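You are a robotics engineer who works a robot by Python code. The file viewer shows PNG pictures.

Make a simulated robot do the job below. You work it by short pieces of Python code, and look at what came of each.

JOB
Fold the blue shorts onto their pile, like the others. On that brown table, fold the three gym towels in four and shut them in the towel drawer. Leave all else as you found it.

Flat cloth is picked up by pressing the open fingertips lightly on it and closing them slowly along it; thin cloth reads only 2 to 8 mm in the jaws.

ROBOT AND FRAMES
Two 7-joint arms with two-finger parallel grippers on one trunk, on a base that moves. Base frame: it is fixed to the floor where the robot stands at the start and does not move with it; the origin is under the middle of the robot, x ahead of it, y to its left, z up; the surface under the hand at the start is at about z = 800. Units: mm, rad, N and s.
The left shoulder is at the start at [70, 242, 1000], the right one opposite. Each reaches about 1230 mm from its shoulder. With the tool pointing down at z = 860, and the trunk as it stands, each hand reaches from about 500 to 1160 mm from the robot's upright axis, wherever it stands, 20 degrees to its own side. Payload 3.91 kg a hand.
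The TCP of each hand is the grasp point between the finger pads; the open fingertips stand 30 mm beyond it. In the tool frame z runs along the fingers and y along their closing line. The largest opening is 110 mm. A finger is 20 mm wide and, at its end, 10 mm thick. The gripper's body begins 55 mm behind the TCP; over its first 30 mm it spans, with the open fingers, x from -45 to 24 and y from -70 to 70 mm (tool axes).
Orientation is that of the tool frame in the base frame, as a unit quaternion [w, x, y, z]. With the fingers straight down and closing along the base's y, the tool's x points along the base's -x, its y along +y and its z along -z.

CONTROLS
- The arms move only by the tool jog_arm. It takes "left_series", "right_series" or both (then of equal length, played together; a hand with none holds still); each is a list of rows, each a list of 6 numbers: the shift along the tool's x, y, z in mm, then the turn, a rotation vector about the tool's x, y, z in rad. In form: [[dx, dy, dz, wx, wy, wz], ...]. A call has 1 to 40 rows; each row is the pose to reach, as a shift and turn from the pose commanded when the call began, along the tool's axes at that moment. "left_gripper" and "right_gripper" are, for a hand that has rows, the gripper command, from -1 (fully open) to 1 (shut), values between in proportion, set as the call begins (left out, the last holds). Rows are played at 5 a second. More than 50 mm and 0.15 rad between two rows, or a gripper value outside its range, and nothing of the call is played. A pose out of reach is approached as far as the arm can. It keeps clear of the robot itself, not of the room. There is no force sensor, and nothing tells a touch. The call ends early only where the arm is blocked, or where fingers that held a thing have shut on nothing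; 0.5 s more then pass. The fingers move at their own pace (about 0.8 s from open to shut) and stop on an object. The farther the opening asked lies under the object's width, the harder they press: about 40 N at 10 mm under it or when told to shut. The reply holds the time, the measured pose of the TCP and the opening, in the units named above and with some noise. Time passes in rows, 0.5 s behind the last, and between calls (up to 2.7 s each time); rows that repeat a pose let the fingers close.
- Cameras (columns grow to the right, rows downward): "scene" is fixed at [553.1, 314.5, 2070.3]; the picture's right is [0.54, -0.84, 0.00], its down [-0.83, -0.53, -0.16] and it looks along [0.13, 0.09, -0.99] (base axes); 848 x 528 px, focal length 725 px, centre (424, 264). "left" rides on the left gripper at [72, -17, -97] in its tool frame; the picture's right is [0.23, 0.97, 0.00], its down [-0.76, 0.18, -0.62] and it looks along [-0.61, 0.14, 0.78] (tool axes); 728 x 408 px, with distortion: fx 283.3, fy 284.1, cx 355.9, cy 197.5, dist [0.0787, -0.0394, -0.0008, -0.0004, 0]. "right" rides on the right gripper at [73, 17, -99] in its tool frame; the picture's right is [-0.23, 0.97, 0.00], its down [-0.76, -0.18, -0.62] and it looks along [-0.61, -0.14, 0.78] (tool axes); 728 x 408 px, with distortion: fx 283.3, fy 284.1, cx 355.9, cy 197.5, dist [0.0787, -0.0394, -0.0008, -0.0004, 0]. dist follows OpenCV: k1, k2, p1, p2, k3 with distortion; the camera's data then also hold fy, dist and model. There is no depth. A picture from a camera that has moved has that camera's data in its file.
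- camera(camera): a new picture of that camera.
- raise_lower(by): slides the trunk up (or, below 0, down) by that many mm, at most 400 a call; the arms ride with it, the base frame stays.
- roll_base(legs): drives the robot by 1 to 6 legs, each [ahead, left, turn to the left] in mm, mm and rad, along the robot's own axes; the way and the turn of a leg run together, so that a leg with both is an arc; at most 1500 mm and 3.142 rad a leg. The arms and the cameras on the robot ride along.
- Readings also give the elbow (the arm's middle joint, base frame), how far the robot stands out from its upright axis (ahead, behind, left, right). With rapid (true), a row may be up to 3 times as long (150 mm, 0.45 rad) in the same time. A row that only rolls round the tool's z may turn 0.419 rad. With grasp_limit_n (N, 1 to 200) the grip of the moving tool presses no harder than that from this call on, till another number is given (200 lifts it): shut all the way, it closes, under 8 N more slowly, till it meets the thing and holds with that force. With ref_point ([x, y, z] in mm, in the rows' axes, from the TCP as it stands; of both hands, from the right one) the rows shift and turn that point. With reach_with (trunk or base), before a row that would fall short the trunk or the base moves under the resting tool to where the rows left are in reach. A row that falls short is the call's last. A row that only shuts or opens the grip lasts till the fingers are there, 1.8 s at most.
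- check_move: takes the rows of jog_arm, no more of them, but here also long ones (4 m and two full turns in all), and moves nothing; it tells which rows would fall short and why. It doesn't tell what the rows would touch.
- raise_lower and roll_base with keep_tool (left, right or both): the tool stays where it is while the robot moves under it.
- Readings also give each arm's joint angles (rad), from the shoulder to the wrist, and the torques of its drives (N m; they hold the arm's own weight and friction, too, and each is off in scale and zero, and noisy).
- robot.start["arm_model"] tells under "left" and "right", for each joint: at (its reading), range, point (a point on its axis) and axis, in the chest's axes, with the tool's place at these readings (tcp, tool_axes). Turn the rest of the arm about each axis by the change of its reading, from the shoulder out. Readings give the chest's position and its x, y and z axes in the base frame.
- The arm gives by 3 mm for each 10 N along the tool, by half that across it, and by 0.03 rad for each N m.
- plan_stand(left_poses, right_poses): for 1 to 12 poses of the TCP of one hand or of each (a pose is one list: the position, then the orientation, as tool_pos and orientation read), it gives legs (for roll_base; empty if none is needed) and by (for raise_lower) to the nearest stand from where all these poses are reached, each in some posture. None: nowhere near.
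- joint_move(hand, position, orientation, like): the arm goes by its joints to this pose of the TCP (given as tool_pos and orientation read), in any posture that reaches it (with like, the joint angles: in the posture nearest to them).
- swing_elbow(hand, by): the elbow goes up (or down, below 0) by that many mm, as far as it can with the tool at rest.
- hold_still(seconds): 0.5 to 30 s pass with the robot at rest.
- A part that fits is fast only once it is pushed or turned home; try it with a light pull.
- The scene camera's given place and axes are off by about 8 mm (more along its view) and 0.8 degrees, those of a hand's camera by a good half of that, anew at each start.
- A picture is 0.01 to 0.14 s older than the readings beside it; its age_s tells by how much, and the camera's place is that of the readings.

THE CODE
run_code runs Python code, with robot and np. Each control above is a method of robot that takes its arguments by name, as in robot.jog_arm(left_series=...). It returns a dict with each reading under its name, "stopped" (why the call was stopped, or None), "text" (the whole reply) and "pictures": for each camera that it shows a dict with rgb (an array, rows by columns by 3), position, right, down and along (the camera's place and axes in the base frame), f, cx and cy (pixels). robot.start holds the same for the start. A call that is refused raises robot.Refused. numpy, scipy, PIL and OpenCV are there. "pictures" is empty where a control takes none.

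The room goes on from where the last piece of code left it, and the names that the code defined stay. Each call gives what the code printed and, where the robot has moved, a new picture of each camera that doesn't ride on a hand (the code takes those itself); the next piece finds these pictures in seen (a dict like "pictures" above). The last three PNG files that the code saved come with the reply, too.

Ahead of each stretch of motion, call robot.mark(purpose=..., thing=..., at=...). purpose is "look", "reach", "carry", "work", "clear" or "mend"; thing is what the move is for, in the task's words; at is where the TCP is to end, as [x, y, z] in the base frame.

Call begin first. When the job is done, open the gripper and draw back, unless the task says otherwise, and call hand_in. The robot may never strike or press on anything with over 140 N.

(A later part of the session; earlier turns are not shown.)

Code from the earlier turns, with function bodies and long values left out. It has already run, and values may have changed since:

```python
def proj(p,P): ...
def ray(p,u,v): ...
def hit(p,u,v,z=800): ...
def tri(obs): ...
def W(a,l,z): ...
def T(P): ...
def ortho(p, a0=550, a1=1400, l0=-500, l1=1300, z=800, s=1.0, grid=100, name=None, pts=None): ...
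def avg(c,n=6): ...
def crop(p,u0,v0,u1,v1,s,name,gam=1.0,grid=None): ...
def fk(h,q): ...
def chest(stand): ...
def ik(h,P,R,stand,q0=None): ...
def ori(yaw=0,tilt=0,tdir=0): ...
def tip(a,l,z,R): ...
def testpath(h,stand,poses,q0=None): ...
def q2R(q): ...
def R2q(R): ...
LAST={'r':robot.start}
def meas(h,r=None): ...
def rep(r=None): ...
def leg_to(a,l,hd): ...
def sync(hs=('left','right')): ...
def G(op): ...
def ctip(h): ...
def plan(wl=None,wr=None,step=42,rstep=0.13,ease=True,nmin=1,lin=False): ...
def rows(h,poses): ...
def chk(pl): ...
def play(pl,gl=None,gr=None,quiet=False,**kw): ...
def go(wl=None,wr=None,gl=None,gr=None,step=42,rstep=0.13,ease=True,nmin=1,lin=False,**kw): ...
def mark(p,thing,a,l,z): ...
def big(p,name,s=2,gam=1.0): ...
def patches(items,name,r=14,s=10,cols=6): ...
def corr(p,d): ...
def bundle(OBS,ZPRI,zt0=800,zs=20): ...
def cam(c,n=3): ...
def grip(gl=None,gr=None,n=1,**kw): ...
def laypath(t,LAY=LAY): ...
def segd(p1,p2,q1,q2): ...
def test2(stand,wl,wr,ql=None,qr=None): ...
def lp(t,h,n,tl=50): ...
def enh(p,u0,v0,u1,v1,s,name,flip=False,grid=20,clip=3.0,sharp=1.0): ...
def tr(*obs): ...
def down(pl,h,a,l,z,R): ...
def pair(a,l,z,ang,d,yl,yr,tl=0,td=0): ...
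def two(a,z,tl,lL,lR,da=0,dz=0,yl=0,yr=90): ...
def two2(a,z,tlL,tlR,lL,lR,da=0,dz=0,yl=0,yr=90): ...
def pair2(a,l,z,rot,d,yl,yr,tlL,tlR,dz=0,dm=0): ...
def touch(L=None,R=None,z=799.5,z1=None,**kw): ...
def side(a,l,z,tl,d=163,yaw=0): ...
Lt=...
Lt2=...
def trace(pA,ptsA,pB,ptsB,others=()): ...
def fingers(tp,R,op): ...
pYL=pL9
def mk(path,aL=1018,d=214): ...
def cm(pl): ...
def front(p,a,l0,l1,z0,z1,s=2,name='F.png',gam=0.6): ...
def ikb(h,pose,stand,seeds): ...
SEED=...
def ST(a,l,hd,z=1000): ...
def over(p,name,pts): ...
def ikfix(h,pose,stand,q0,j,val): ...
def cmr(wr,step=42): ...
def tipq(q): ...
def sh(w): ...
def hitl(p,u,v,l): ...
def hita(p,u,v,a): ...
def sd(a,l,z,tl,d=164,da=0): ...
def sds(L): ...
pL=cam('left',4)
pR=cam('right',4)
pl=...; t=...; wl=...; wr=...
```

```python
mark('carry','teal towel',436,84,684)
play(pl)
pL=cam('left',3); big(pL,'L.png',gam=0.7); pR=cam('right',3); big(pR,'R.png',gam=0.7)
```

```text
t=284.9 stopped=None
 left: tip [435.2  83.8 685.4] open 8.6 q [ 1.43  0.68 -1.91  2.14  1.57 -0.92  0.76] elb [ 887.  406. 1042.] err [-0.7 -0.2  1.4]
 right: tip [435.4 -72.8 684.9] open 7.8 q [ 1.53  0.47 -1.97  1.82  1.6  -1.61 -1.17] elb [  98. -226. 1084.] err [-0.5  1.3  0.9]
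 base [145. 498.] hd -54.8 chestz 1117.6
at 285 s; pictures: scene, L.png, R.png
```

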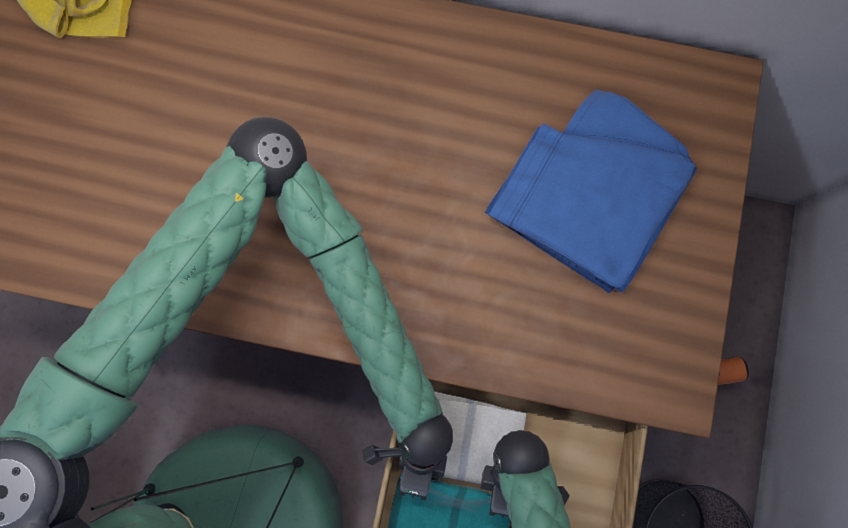

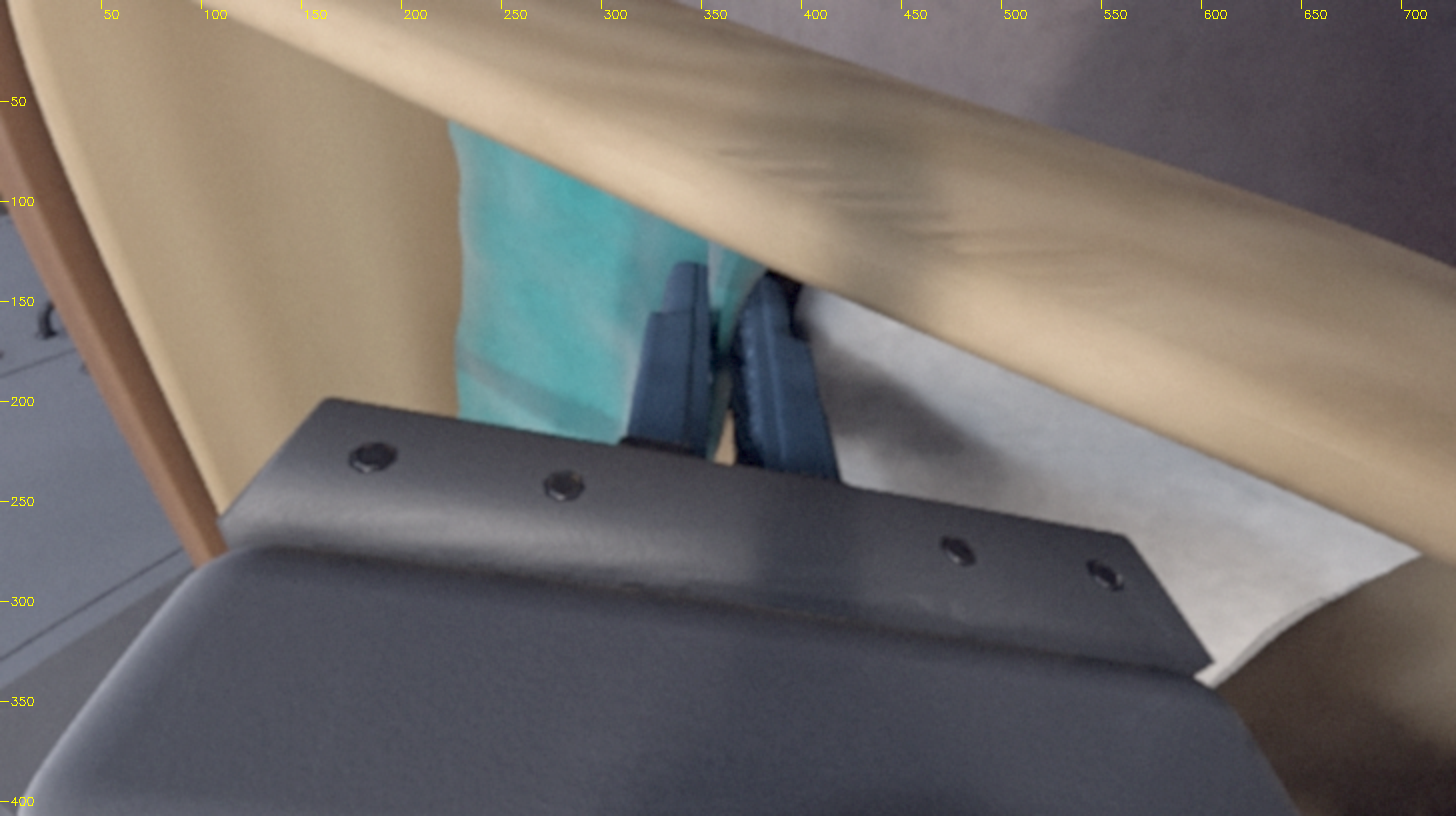

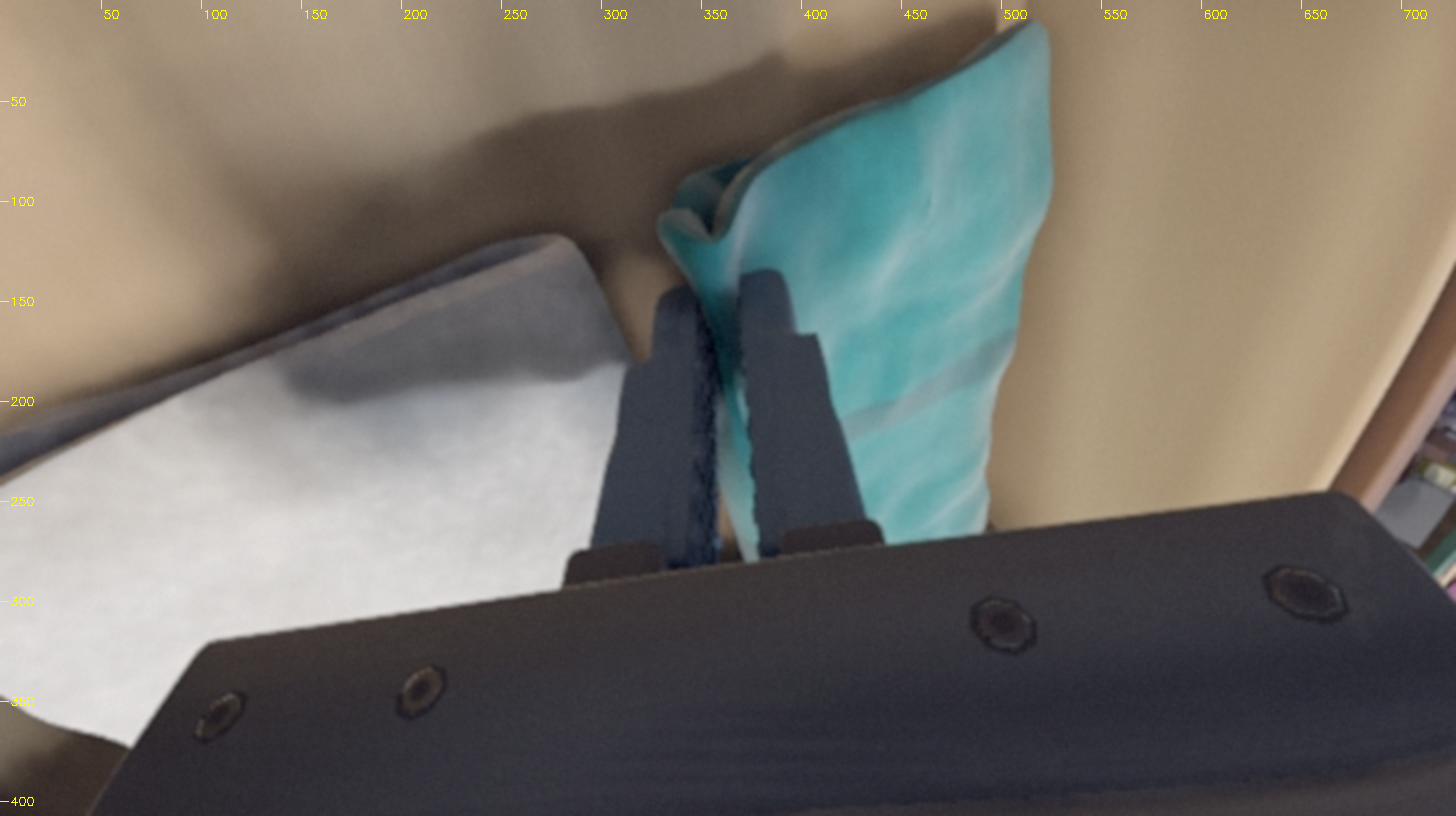

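```python
mark('clear','teal towel',470,90,860)
wl,wr=sds([(443,5,687,-27,158)]); play(plan(wl,wr),gl=30,gr=30,quiet=True)
wl,wr=sds([(460,5,712,-24,158),(465,5,770,-16,160),(455,12,850,-6,175)])
pl=plan(wl,wr,step=36); t=cm(pl); print(t)
if 'every row' in t:
    play(pl)
    pL=cam('left',3); big(pL,'L.png',gam=0.8); pR=cam('right',3); big(pR,'R.png',gam=0.8); ortho(pR,270,660,-200,170,z=672,s=2.5,grid=50,name='S.png')
```

```text
every row is in reach
t=287.5 stopped=None
 left: tip [454.4  99.5 851. ] open 29.4 q [ 1.75  0.62 -1.86  2.32  1.6  -1.24  1.05] elb [ 877.  378. 1193.] err [-0.5 -0.   1. ]
 right: tip [454.  -75.  850.8] open 29.9 q [ 1.68  0.64 -1.78  2.03  1.62 -1.5  -1.15] elb [   9. -238. 1161.] err [-0.8  0.6  0.8]
 base [145. 498.] hd -54.8 chestz 1119.4
at 288 s; pictures: scene, L.png, R.png, S.png
```

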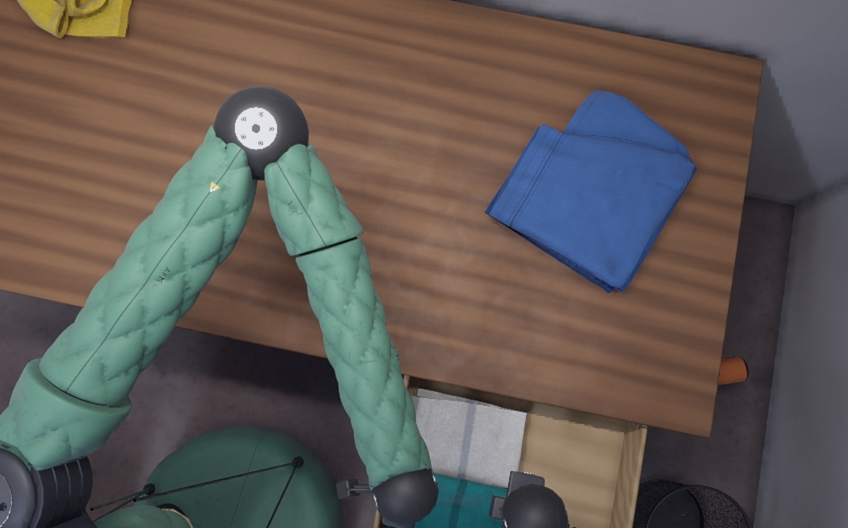

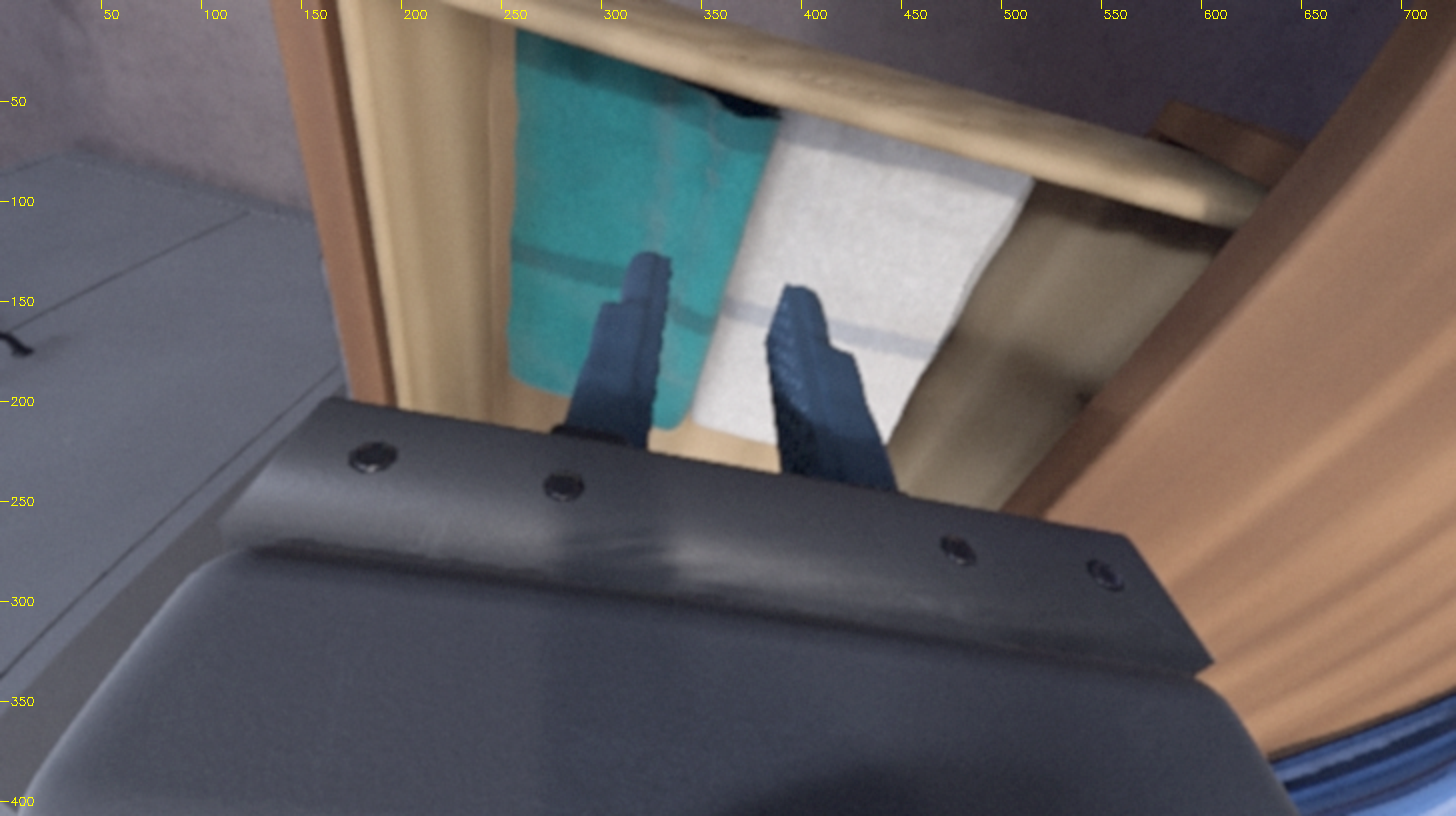

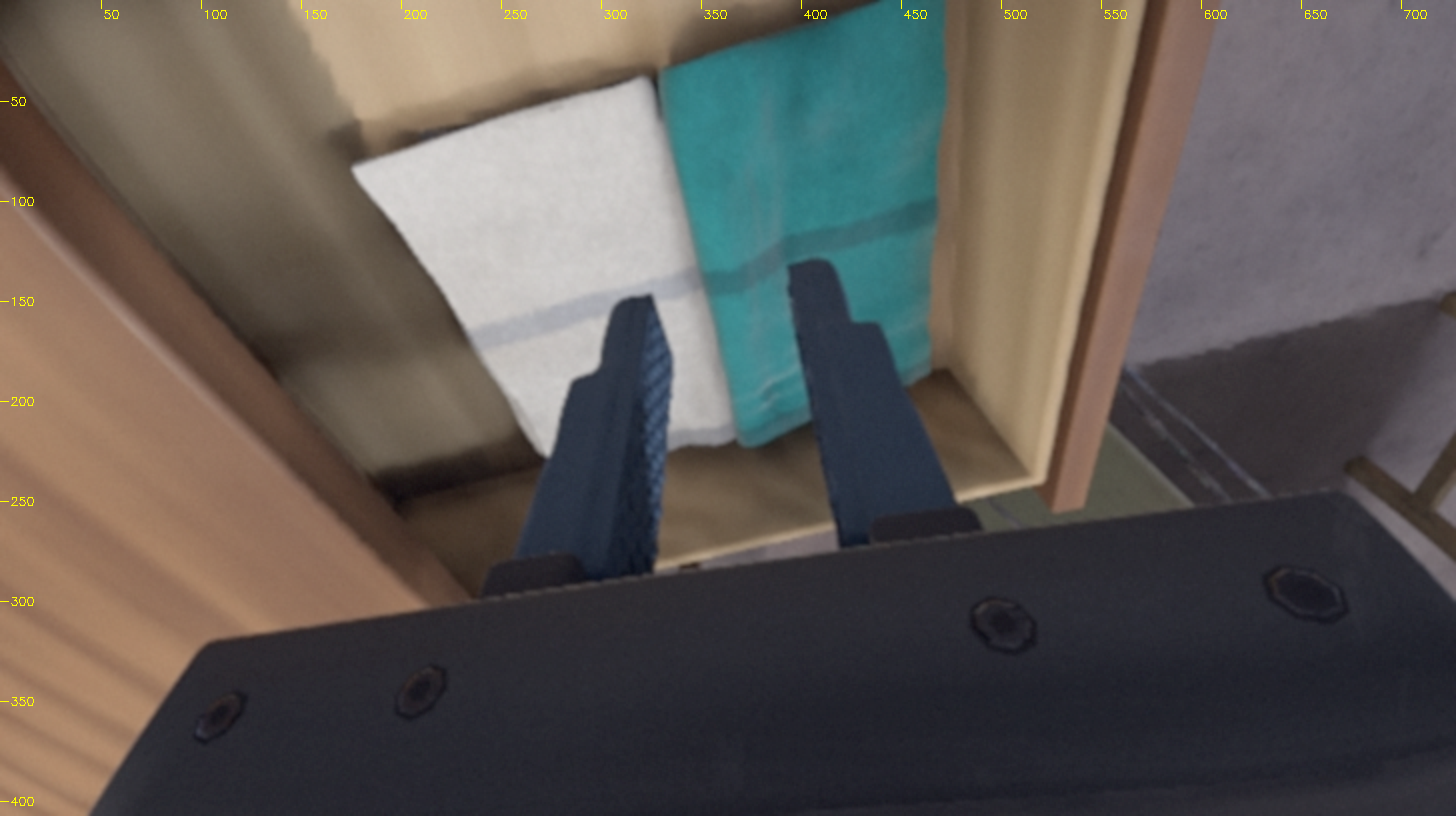

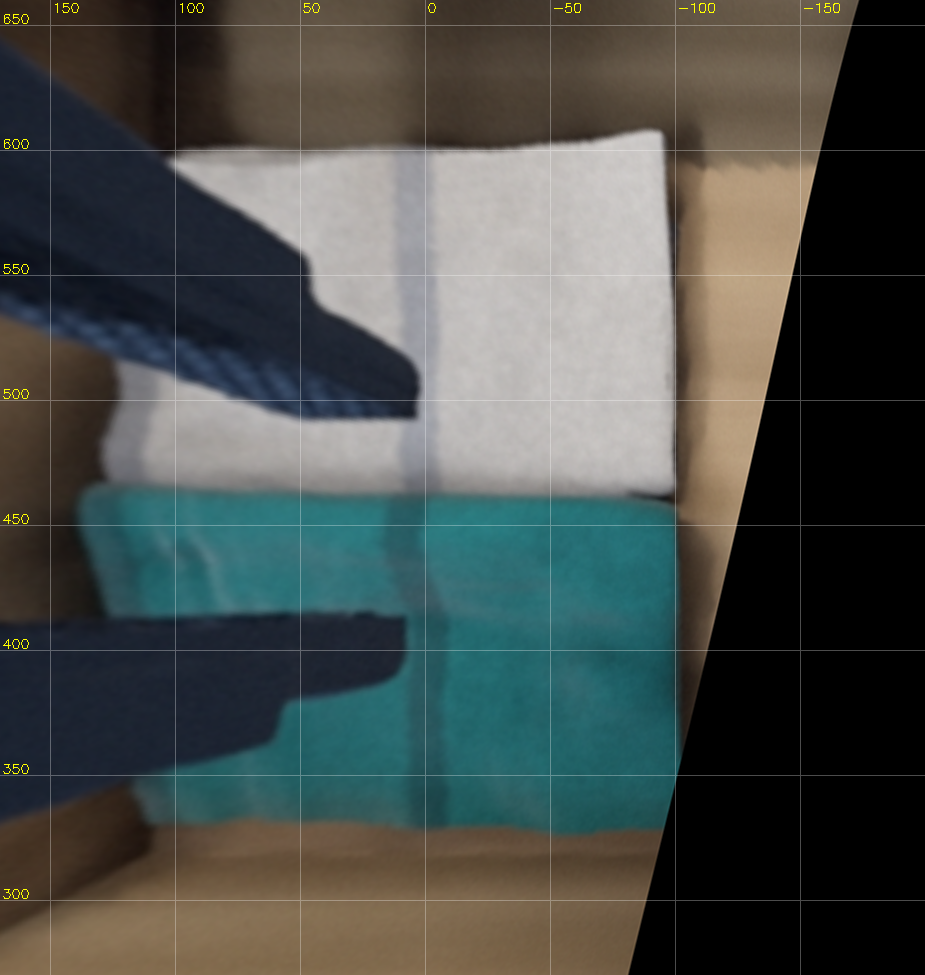

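```python
enh(Lt2,370,0,670,240,5,'L.png',grid=10,clip=2.5)
ortho(pYL,1070,1340,740,1060,z=815,s=4,grid=50,name='S.png')
big(Lt,'R.png')
```

```text
at 288 s; pictures: L.png, S.png, R.png
```

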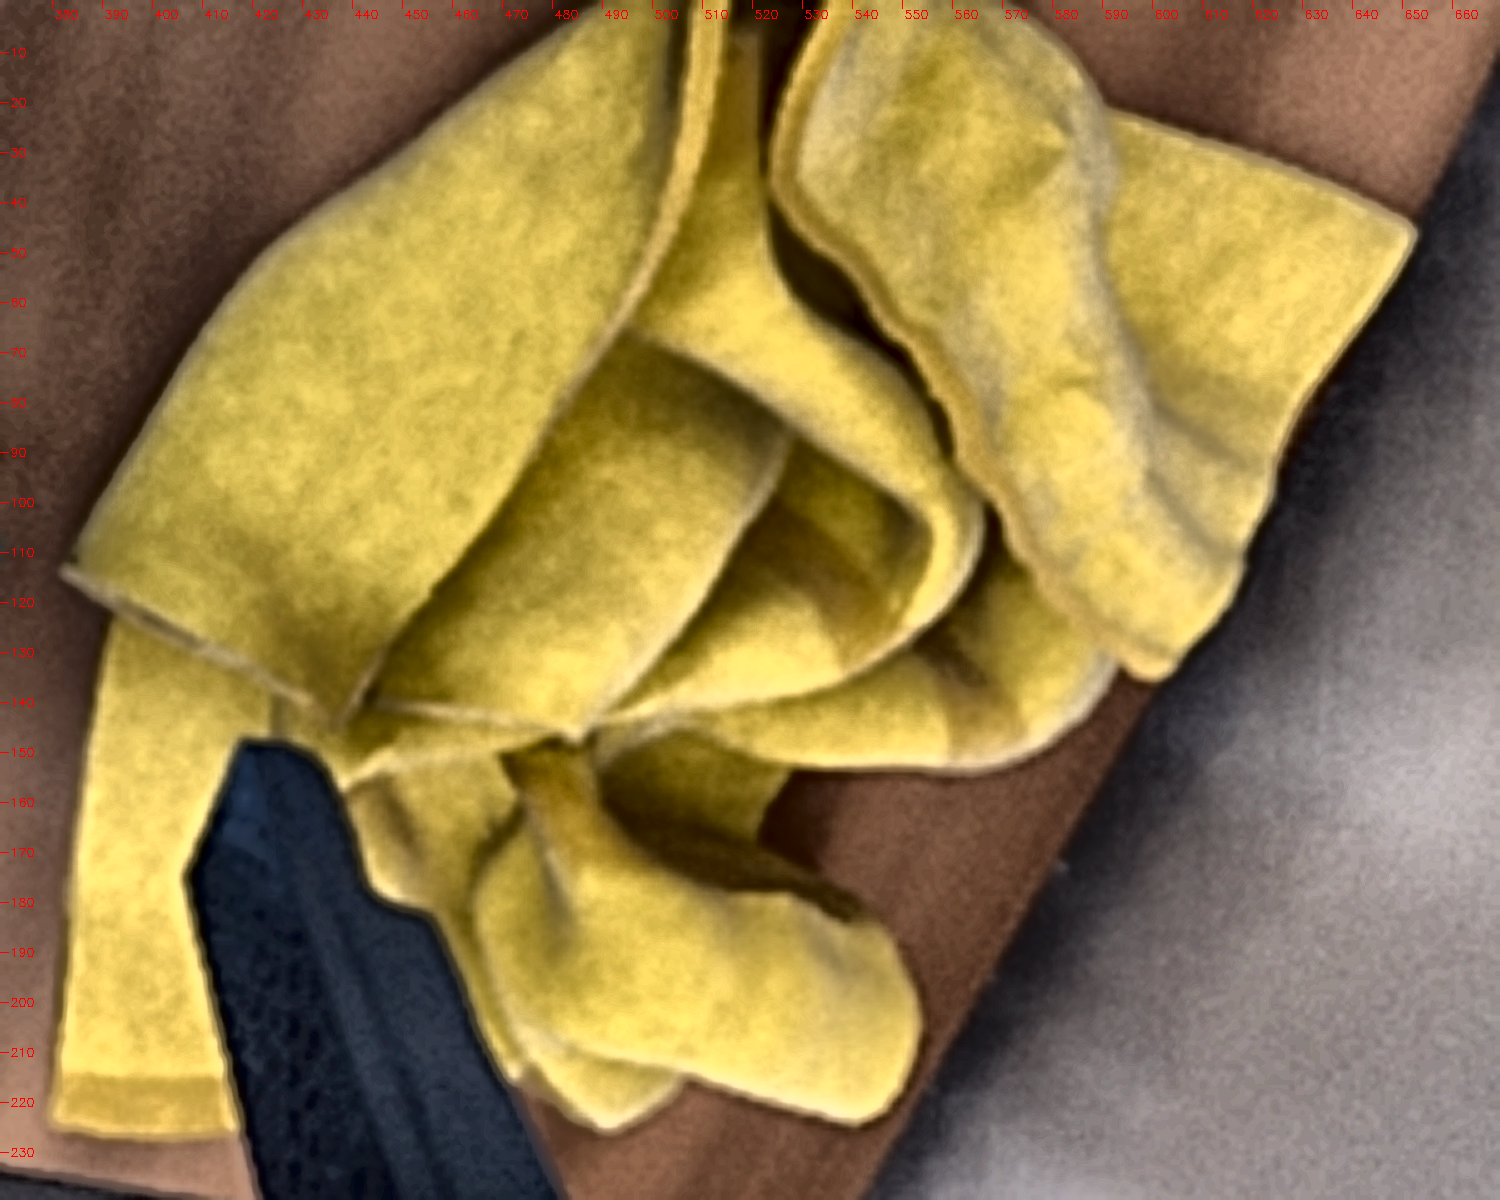

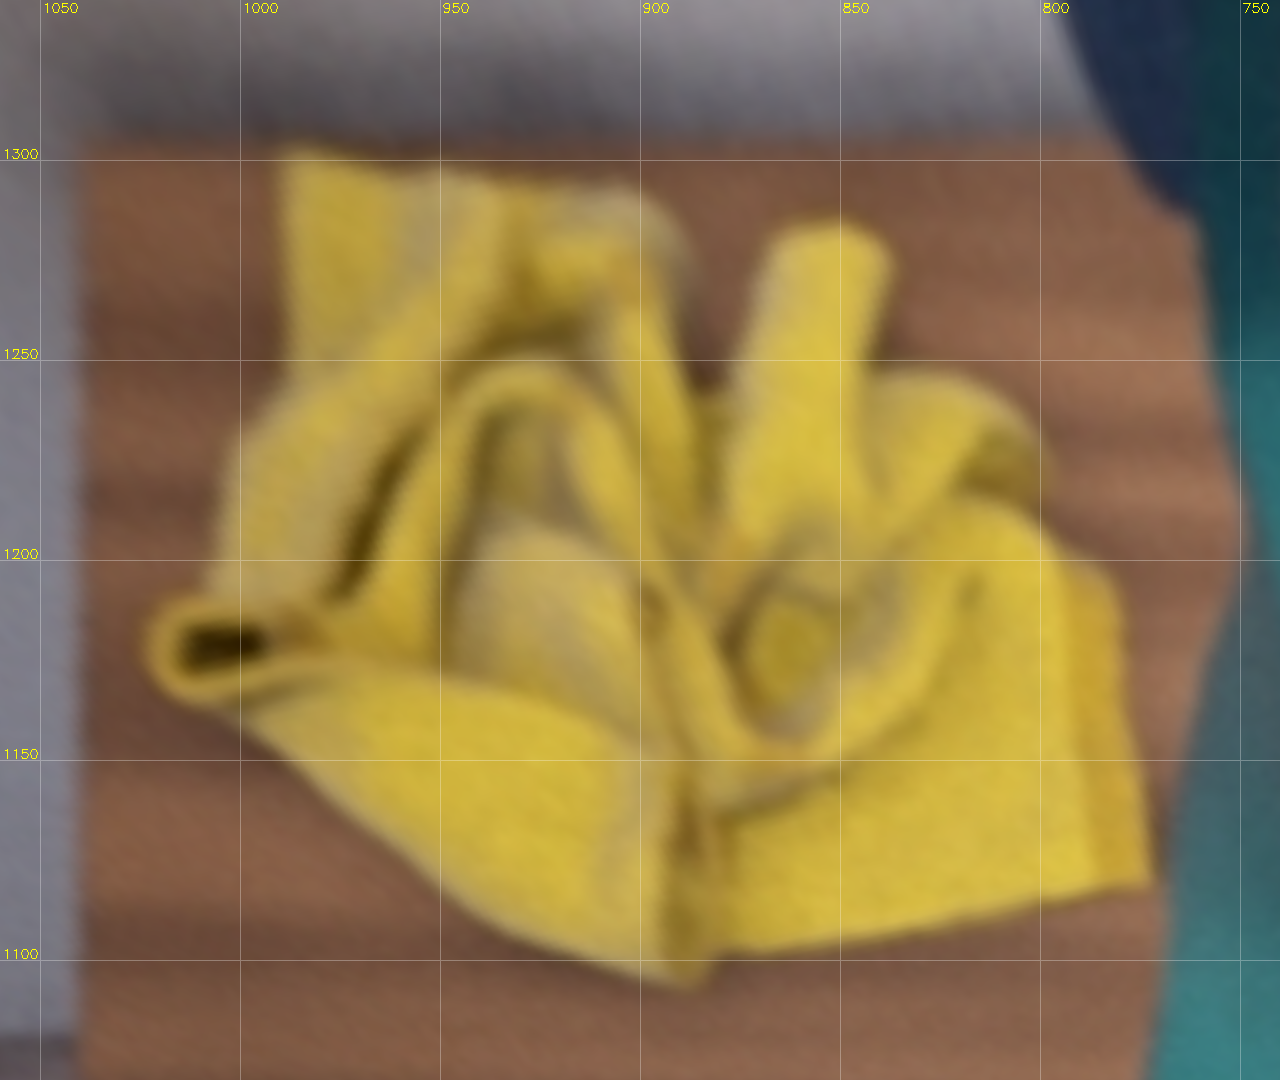

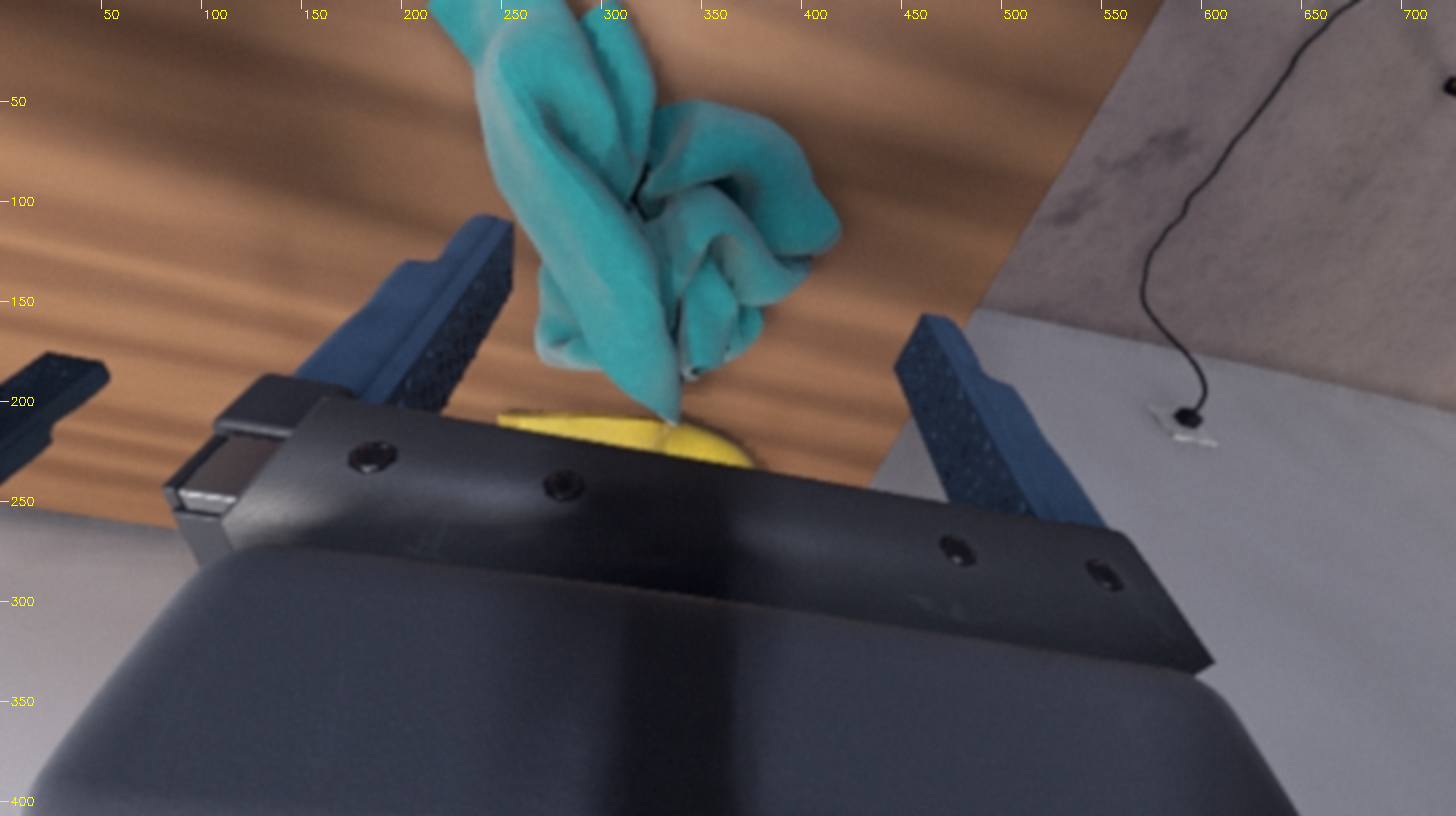

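```python
PRy=[(1143,798,803,ori(98)),(870,720,1330,ori(90)),(860,735,1235,ori(90,6,90)),(860,295,810,ori(90,6,90)),(839,346,818,ori(0,44,90)),(949,362,803,ori(90))]
PLy=[(1075,745,1250,ori(0,4,90)),(1075,275,814,ori(0,30,90)),(1060,346,818,ori(0,34,90)),(949,520,803,ori(90))]
for stand in [(250,560,0,1120),(260,580,0,1120),(250,560,0,1050)]:
    for h,PP in (('right',PRy),('left',PLy)):
        for p_ in PP:
            q,e=ikb(h,p_,ST(*stand),SEED[h]); print(stand,h,p_[:3],round(e),q.round(2))
```

```text
(250, 560, 0, 1120) right (1143, 798, 803) 0 [ 1.56 -0.09 -1.81  0.95  1.71 -1.38 -0.69]
(250, 560, 0, 1120) right (870, 720, 1330) 0 [ 2.11  0.19 -1.42  1.52  2.11 -1.83 -0.13]
(250, 560, 0, 1120) right (860, 735, 1235) 0 [ 2.01  0.23 -1.45  1.68  2.04 -1.63 -0.05]
(250, 560, 0, 1120) right (860, 295, 810) 0 [ 1.7   1.07 -1.93  2.18  1.54 -1.25 -0.48]
(250, 560, 0, 1120) right (839, 346, 818) 0 [ 1.54  1.23 -1.85  2.17  2.   -0.76  0.63]
(250, 560, 0, 1120) right (949, 362, 803) 0 [ 1.7   0.82 -1.94  1.97  1.55 -1.29 -0.44]
(250, 560, 0, 1120) left (1075, 745, 1250) 0 [ 2.1   0.59 -1.73  1.43  1.95 -1.82  0.83]
(250, 560, 0, 1120) left (1075, 275, 814) 3 [ 1.44 -0.32 -1.64  0.78  1.27 -1.93  1.07]
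(250, 560, 0, 1120) left (1060, 346, 818) 0 [ 1.67 -0.24 -2.04  1.01  1.71 -1.76  1.17]
(250, 560, 0, 1120) left (949, 520, 803) 0 [ 2.01  0.22 -2.31  1.83  1.93 -0.89  2.88]
(260, 580, 0, 1120) right (1143, 798, 803) 0 [ 1.56 -0.03 -1.8   1.04  1.69 -1.38 -0.65]
(260, 580, 0, 1120) right (870, 720, 1330) 0 [ 2.12  0.23 -1.42  1.57  2.13 -1.83 -0.12]
(260, 580, 0, 1120) right (860, 735, 1235) 0 [ 2.02  0.27 -1.45  1.73  2.05 -1.63 -0.04]
(260, 580, 0, 1120) right (860, 295, 810) 0 [ 1.71  1.12 -1.94  2.19  1.53 -1.25 -0.51]
(260, 580, 0, 1120) right (839, 346, 818) 0 [ 1.55  1.28 -1.87  2.18  2.02 -0.77  0.59]
(260, 580, 0, 1120) right (949, 362, 803) 0 [ 1.71  0.86 -1.94  2.    1.55 -1.3  -0.45]
(260, 580, 0, 1120) left (1075, 745, 1250) 0 [ 2.1   0.58 -1.73  1.45  1.96 -1.81  0.87]
(260, 580, 0, 1120) left (1075, 275, 814) 13 [ 1.44 -0.32 -1.62  0.81  1.27 -1.93  1.11]
(260, 580, 0, 1120) left (1060, 346, 818) 0 [ 1.67 -0.27 -2.04  0.99  1.72 -1.77  1.18]
(260, 580, 0, 1120) left (949, 520, 803) 0 [ 1.99  0.21 -2.28  1.83  1.9  -0.91  2.92]
(250, 560, 0, 1050) right (1143, 798, 803) 0 [ 1.63 -0.07 -1.77  0.97  1.74 -1.44 -0.68]
(250, 560, 0, 1050) right (870, 720, 1330) 0 [ 2.17  0.15 -1.39  1.39  2.15 -1.91 -0.17]
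(250, 560, 0, 1050) right (860, 735, 1235) 0 [ 2.07  0.21 -1.41  1.59  2.1  -1.71 -0.09]
(250, 560, 0, 1050) right (860, 295, 810) 0 [ 1.77  1.09 -1.85  2.19  1.63 -1.35 -0.49]
(250, 560, 0, 1050) right (839, 346, 818) 0 [ 1.63  1.25 -1.81  2.2   2.05 -0.84  0.69]
(250, 560, 0, 1050) right (949, 362, 803) 0 [ 1.76  0.84 -1.87  1.99  1.63 -1.38 -0.45]
(250, 560, 0, 1050) left (1075, 745, 1250) 0 [ 2.15  0.55 -1.71  1.33  1.97 -1.9   0.79]
(250, 560, 0, 1050) left (1075, 275, 814) 1 [ 1.58 -0.32 -1.73  0.8   1.46 -1.93  1.08]
(250, 560, 0, 1050) left (1060, 346, 818) 0 [ 1.75 -0.22 -2.    1.04  1.75 -1.81  1.16]
(250, 560, 0, 1050) left (949, 520, 803) 0 [ 2.1   0.25 -2.28  1.84  2.02 -0.95  2.83]
at 288 s; pictures: none, as the robot has not moved
```

```python
mark('reach','yellow towel',1143,798,850)
LAST['r']=robot.roll_base(legs=[leg_to(250,545,0)]); sync(); rep()
pS=cam('scene',3); ortho(pS,300,750,-350,250,z=675,s=2,grid=50,name='S.png')
```

```text
t=290.4 stopped=None
 left: tip [754.9 562.6 851.6] open 29.4 q [ 1.75  0.62 -1.86  2.32  1.6  -1.24  1.05] elb [ 780. 1069. 1193.] err [0. 0. 0.]
 right: tip [895.7 459.6 851.1] open 29.9 q [ 1.68  0.64 -1.78  2.03  1.62 -1.5  -1.15] elb [ 764.    6. 1161.] err [0. 0. 0.]
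 base [247. 549.] hd -0.7 chestz 1119.4
at 290 s; pictures: scene, S.png
```

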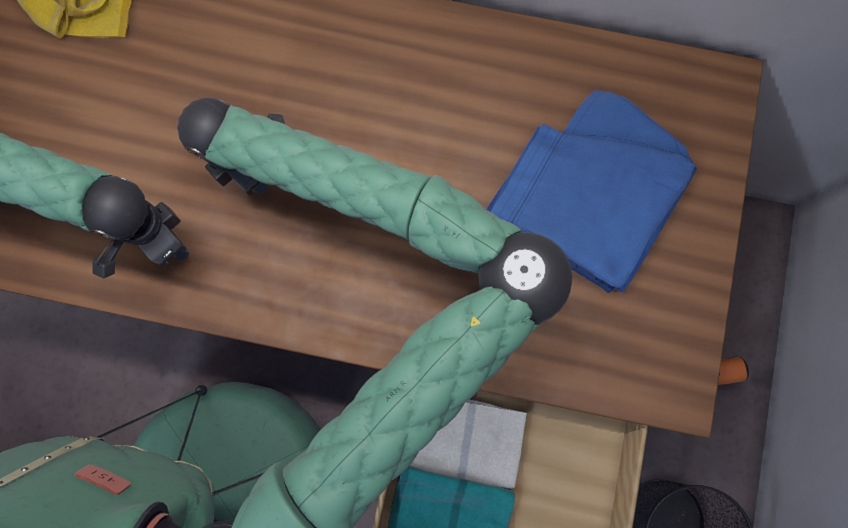

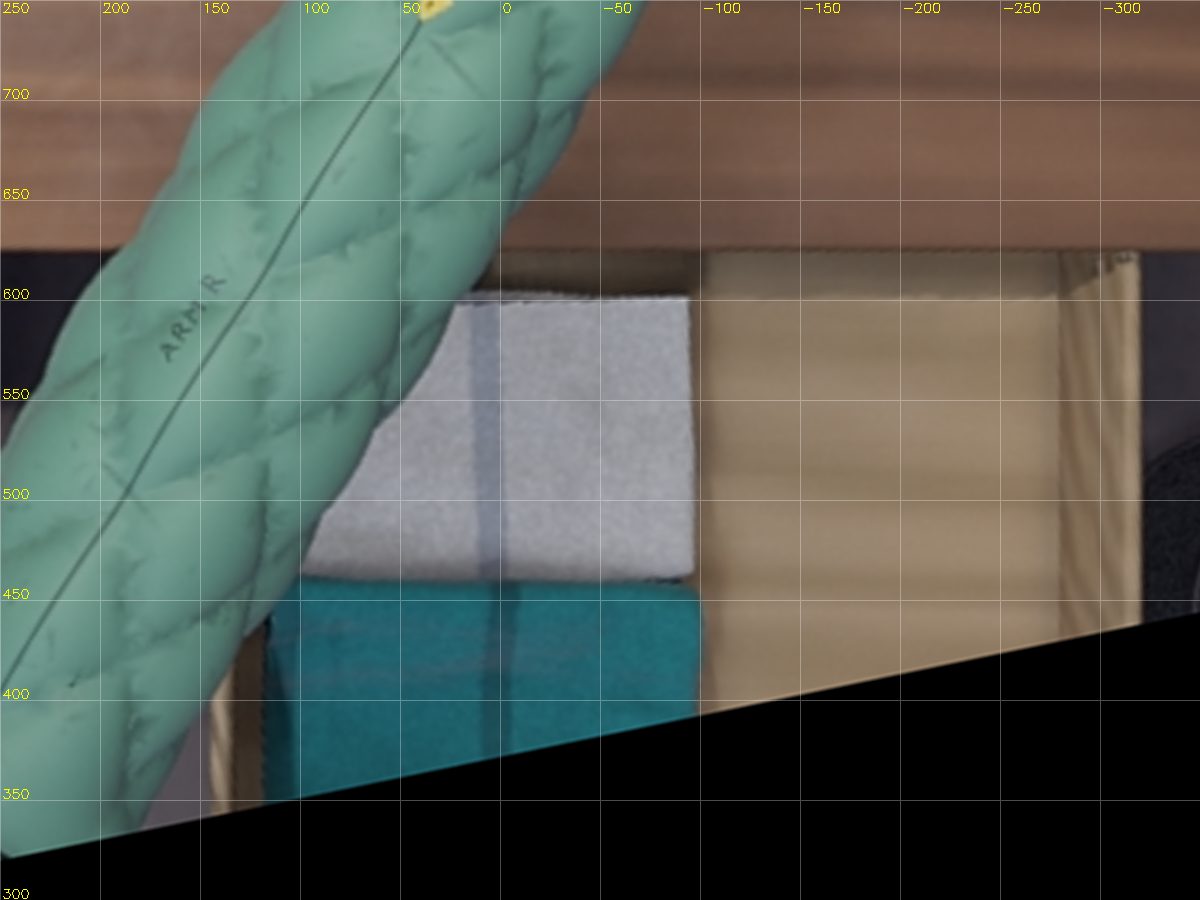

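```python
st=ST(247,549,-0.7,1120)
qL=LAST['r']['left_joint angles']; qR=LAST['r']['right_joint angles']
for R_,nm in ((ori(90,75,-90),'top'),(ori(-90,75,-90),'below'),(ori(120,75,-60),'top60'),(ori(-60,75,-60),'below60'),(ori(90,45,-90),'top45'),(ori(-90,45,-90),'below45')):
    for pos in ((930,880,1120),(950,660,1070)):
        q,e=ikb('left',(*pos,R_),st,[qL]+SEED['left']); c,Rc=chest(st); print(nm,pos,round(e),q.round(2),T(c+Rc@fk('left',q)[2][3]).round(0))
for y in (98,140,180,210):
    q,e=ikb('right',(950,600,1330,ori(y)),st,[qR]+SEED['right']); print(y,round(e),q.round(2))
A=T(hit(pS,124,36.5,803)); print(A); enh(pS,0,0,160,60,9,'S.png',grid=10)
```

```text
top (930, 880, 1120) 0 [ 1.4   1.34 -1.28  1.86  2.78 -1.12  1.86] [ 482. 1306. 1110.]
top (950, 660, 1070) 0 [ 1.49  1.08 -1.47  1.98  2.67 -0.72  1.95] [ 615. 1243. 1106.]
below (930, 880, 1120) 0 [ 1.4   1.34 -1.28  1.86  2.78 -1.12 -1.28] [ 482. 1306. 1110.]
below (950, 660, 1070) 0 [ 1.15  1.02 -1.04  1.98  2.4  -0.83 -0.97] [ 617. 1229. 1016.]
top60 (930, 880, 1120) 0 [ 1.85  1.5  -1.76  2.11  2.53 -0.54  2.21] [ 398. 1325. 1138.]
top60 (950, 660, 1070) 0 [ 2.13  1.08 -2.22  2.23  2.71  0.02  2.13] [ 576. 1247. 1256.]
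below60 (930, 880, 1120) 0 [ 1.68  1.5  -1.58  2.11  2.51 -0.54 -0.91] [ 399. 1325. 1133.]
below60 (950, 660, 1070) 0 [ 1.71  1.16 -1.72  2.23  1.46 -0.21  0.15] [ 575. 1266. 1154.]
top45 (930, 880, 1120) 0 [ 1.96  1.27 -1.76  1.88  2.39 -1.27  2.14] [ 508. 1292. 1194.]
top45 (950, 660, 1070) 0 [ 1.94  0.97 -1.84  1.97  2.31 -0.91  2.36] [ 641. 1209. 1238.]
below45 (930, 880, 1120) 0 [ 1.67  1.27 -1.4   1.88  2.31 -1.33 -0.93] [ 519. 1292. 1151.]
below45 (950, 660, 1070) 0 [ 1.52  0.97 -1.32  1.97  2.07 -1.11 -0.61] [ 661. 1210. 1120.]
98 0 [ 2.15  0.32 -1.56  1.47  2.12 -1.81 -0.51]
140 0 [ 2.08  0.31 -1.46  1.47  2.05 -1.87 -1.2 ]
180 0 [ 2.03  0.31 -1.38  1.47  2.   -1.92 -1.87]
210 0 [ 2.03  0.31 -1.38  1.47  2.   -1.93 -2.4 ]
[1123.38908101  774.0462064   803.        ]
at 290 s; pictures: S.png
```

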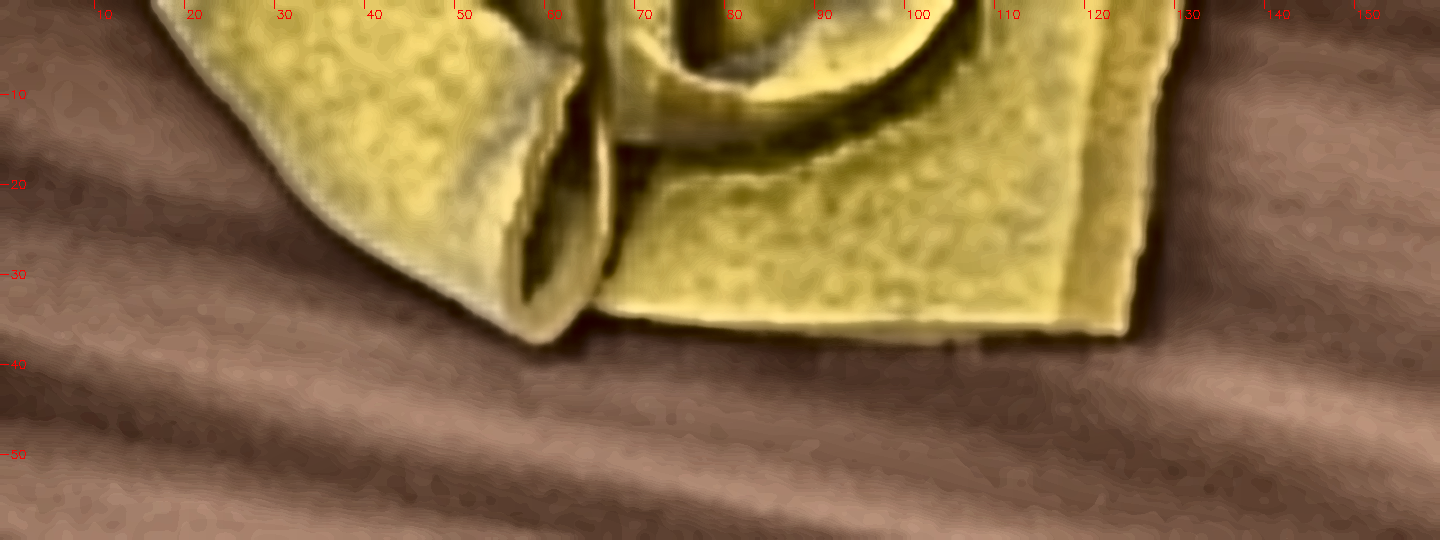

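```python
RA=ori(98)
wr=[(1020,620,890,ori(120)),(1125,770,885,ori(101)),(1145,796,850,RA)]
wl=[(790,720,950,ori(-48,20,-70)),(840,860,1050,ori(-64,45,-70)),(860,900,1080,ori(-70,55,-70))]
pl=plan(wl,wr); t=cm(pl); print(len(pl['left']),t)
if 'every row' in t:
    mark('reach','yellow towel',1145,796,801)
    play(pl,gl=44,gr=38)
    pR=cam('right',3); big(pR,'R.png'); ortho(pR,1080,1260,740,900,z=803,s=5,grid=20,name='S.png')
```

```text
12 every row is in reach
t=293.9 stopped=None
 left: tip [ 860.2  901.5 1079.6] open 43.4 q [ 1.83  1.56 -1.63  2.18  2.26 -0.94 -0.73] elb [ 370. 1329. 1128.] err [ 0.   1.6 -0.5]
 right: tip [1146.1  797.1  849.7] open 38.0 q [ 1.6  -0.09 -1.72  0.96  1.68 -1.46 -0.67] elb [ 850.  384. 1130.] err [ 1.1  1.2 -0.3]
 base [247. 549.] hd -0.8 chestz 1119.1
at 294 s; pictures: scene, R.png, S.png
```

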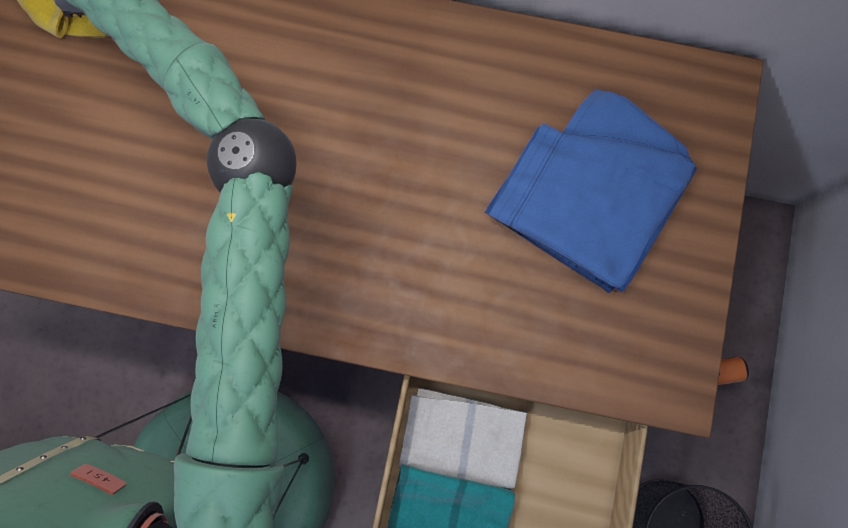

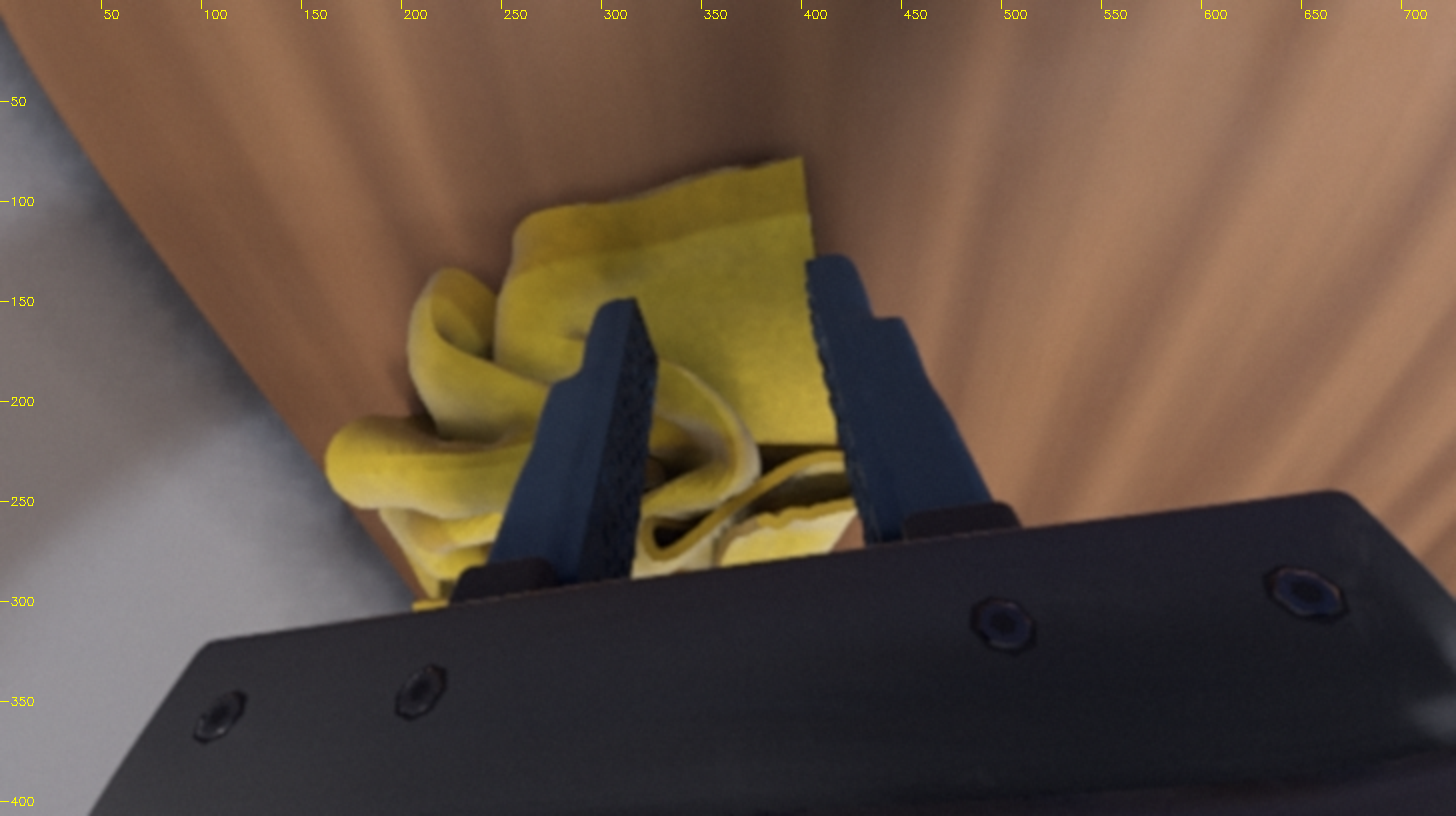

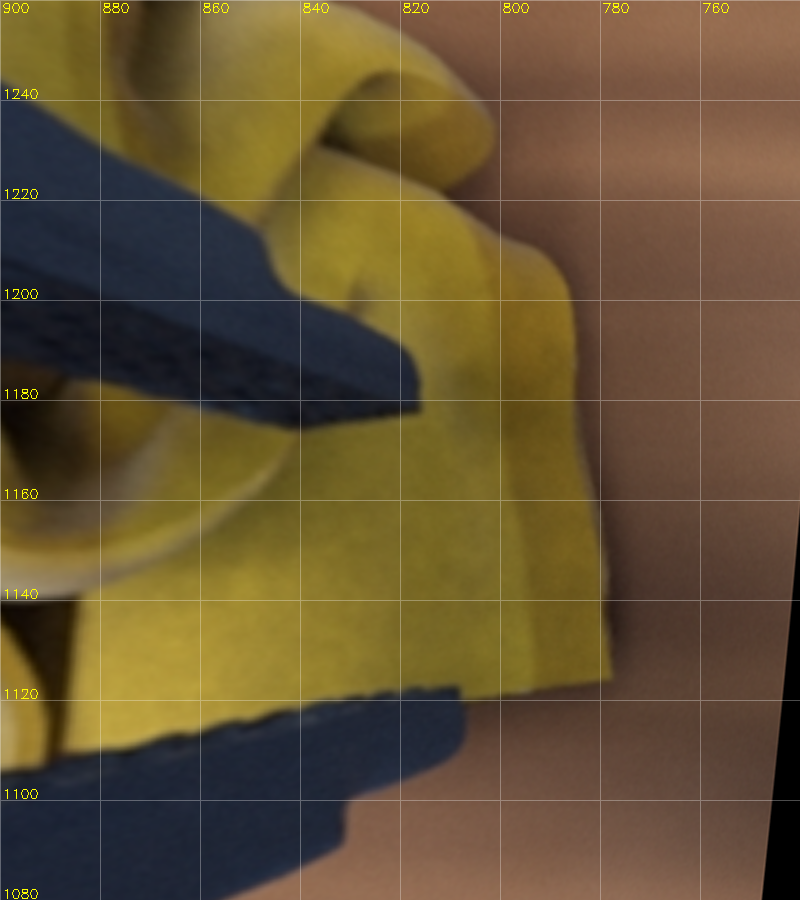

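```python
touch(R=(1150.5,797.5,RA),z=800.5,z1=816,gr=42)
pR=cam('right',3); enh(pR,200,40,520,260,4,'R.png')
```

```text
t=295.0 stopped=None
 left: tip [ 859.4  901.1 1080.1] open 43.4 q [ 1.83  1.56 -1.63  2.18  2.26 -0.94 -0.73] elb [ 370. 1329. 1129.] err [-0.8  1.1 -0. ]
 right: tip [1152.   798.7  803.7] open 41.9 q [ 1.54 -0.12 -1.73  0.91  1.63 -1.42 -0.7 ] elb [ 848.  395. 1099.] err [1.3 1.2 3.2]
 base [247. 549.] hd -0.8 chestz 1119.4
at 295 s; pictures: scene, R.png
```

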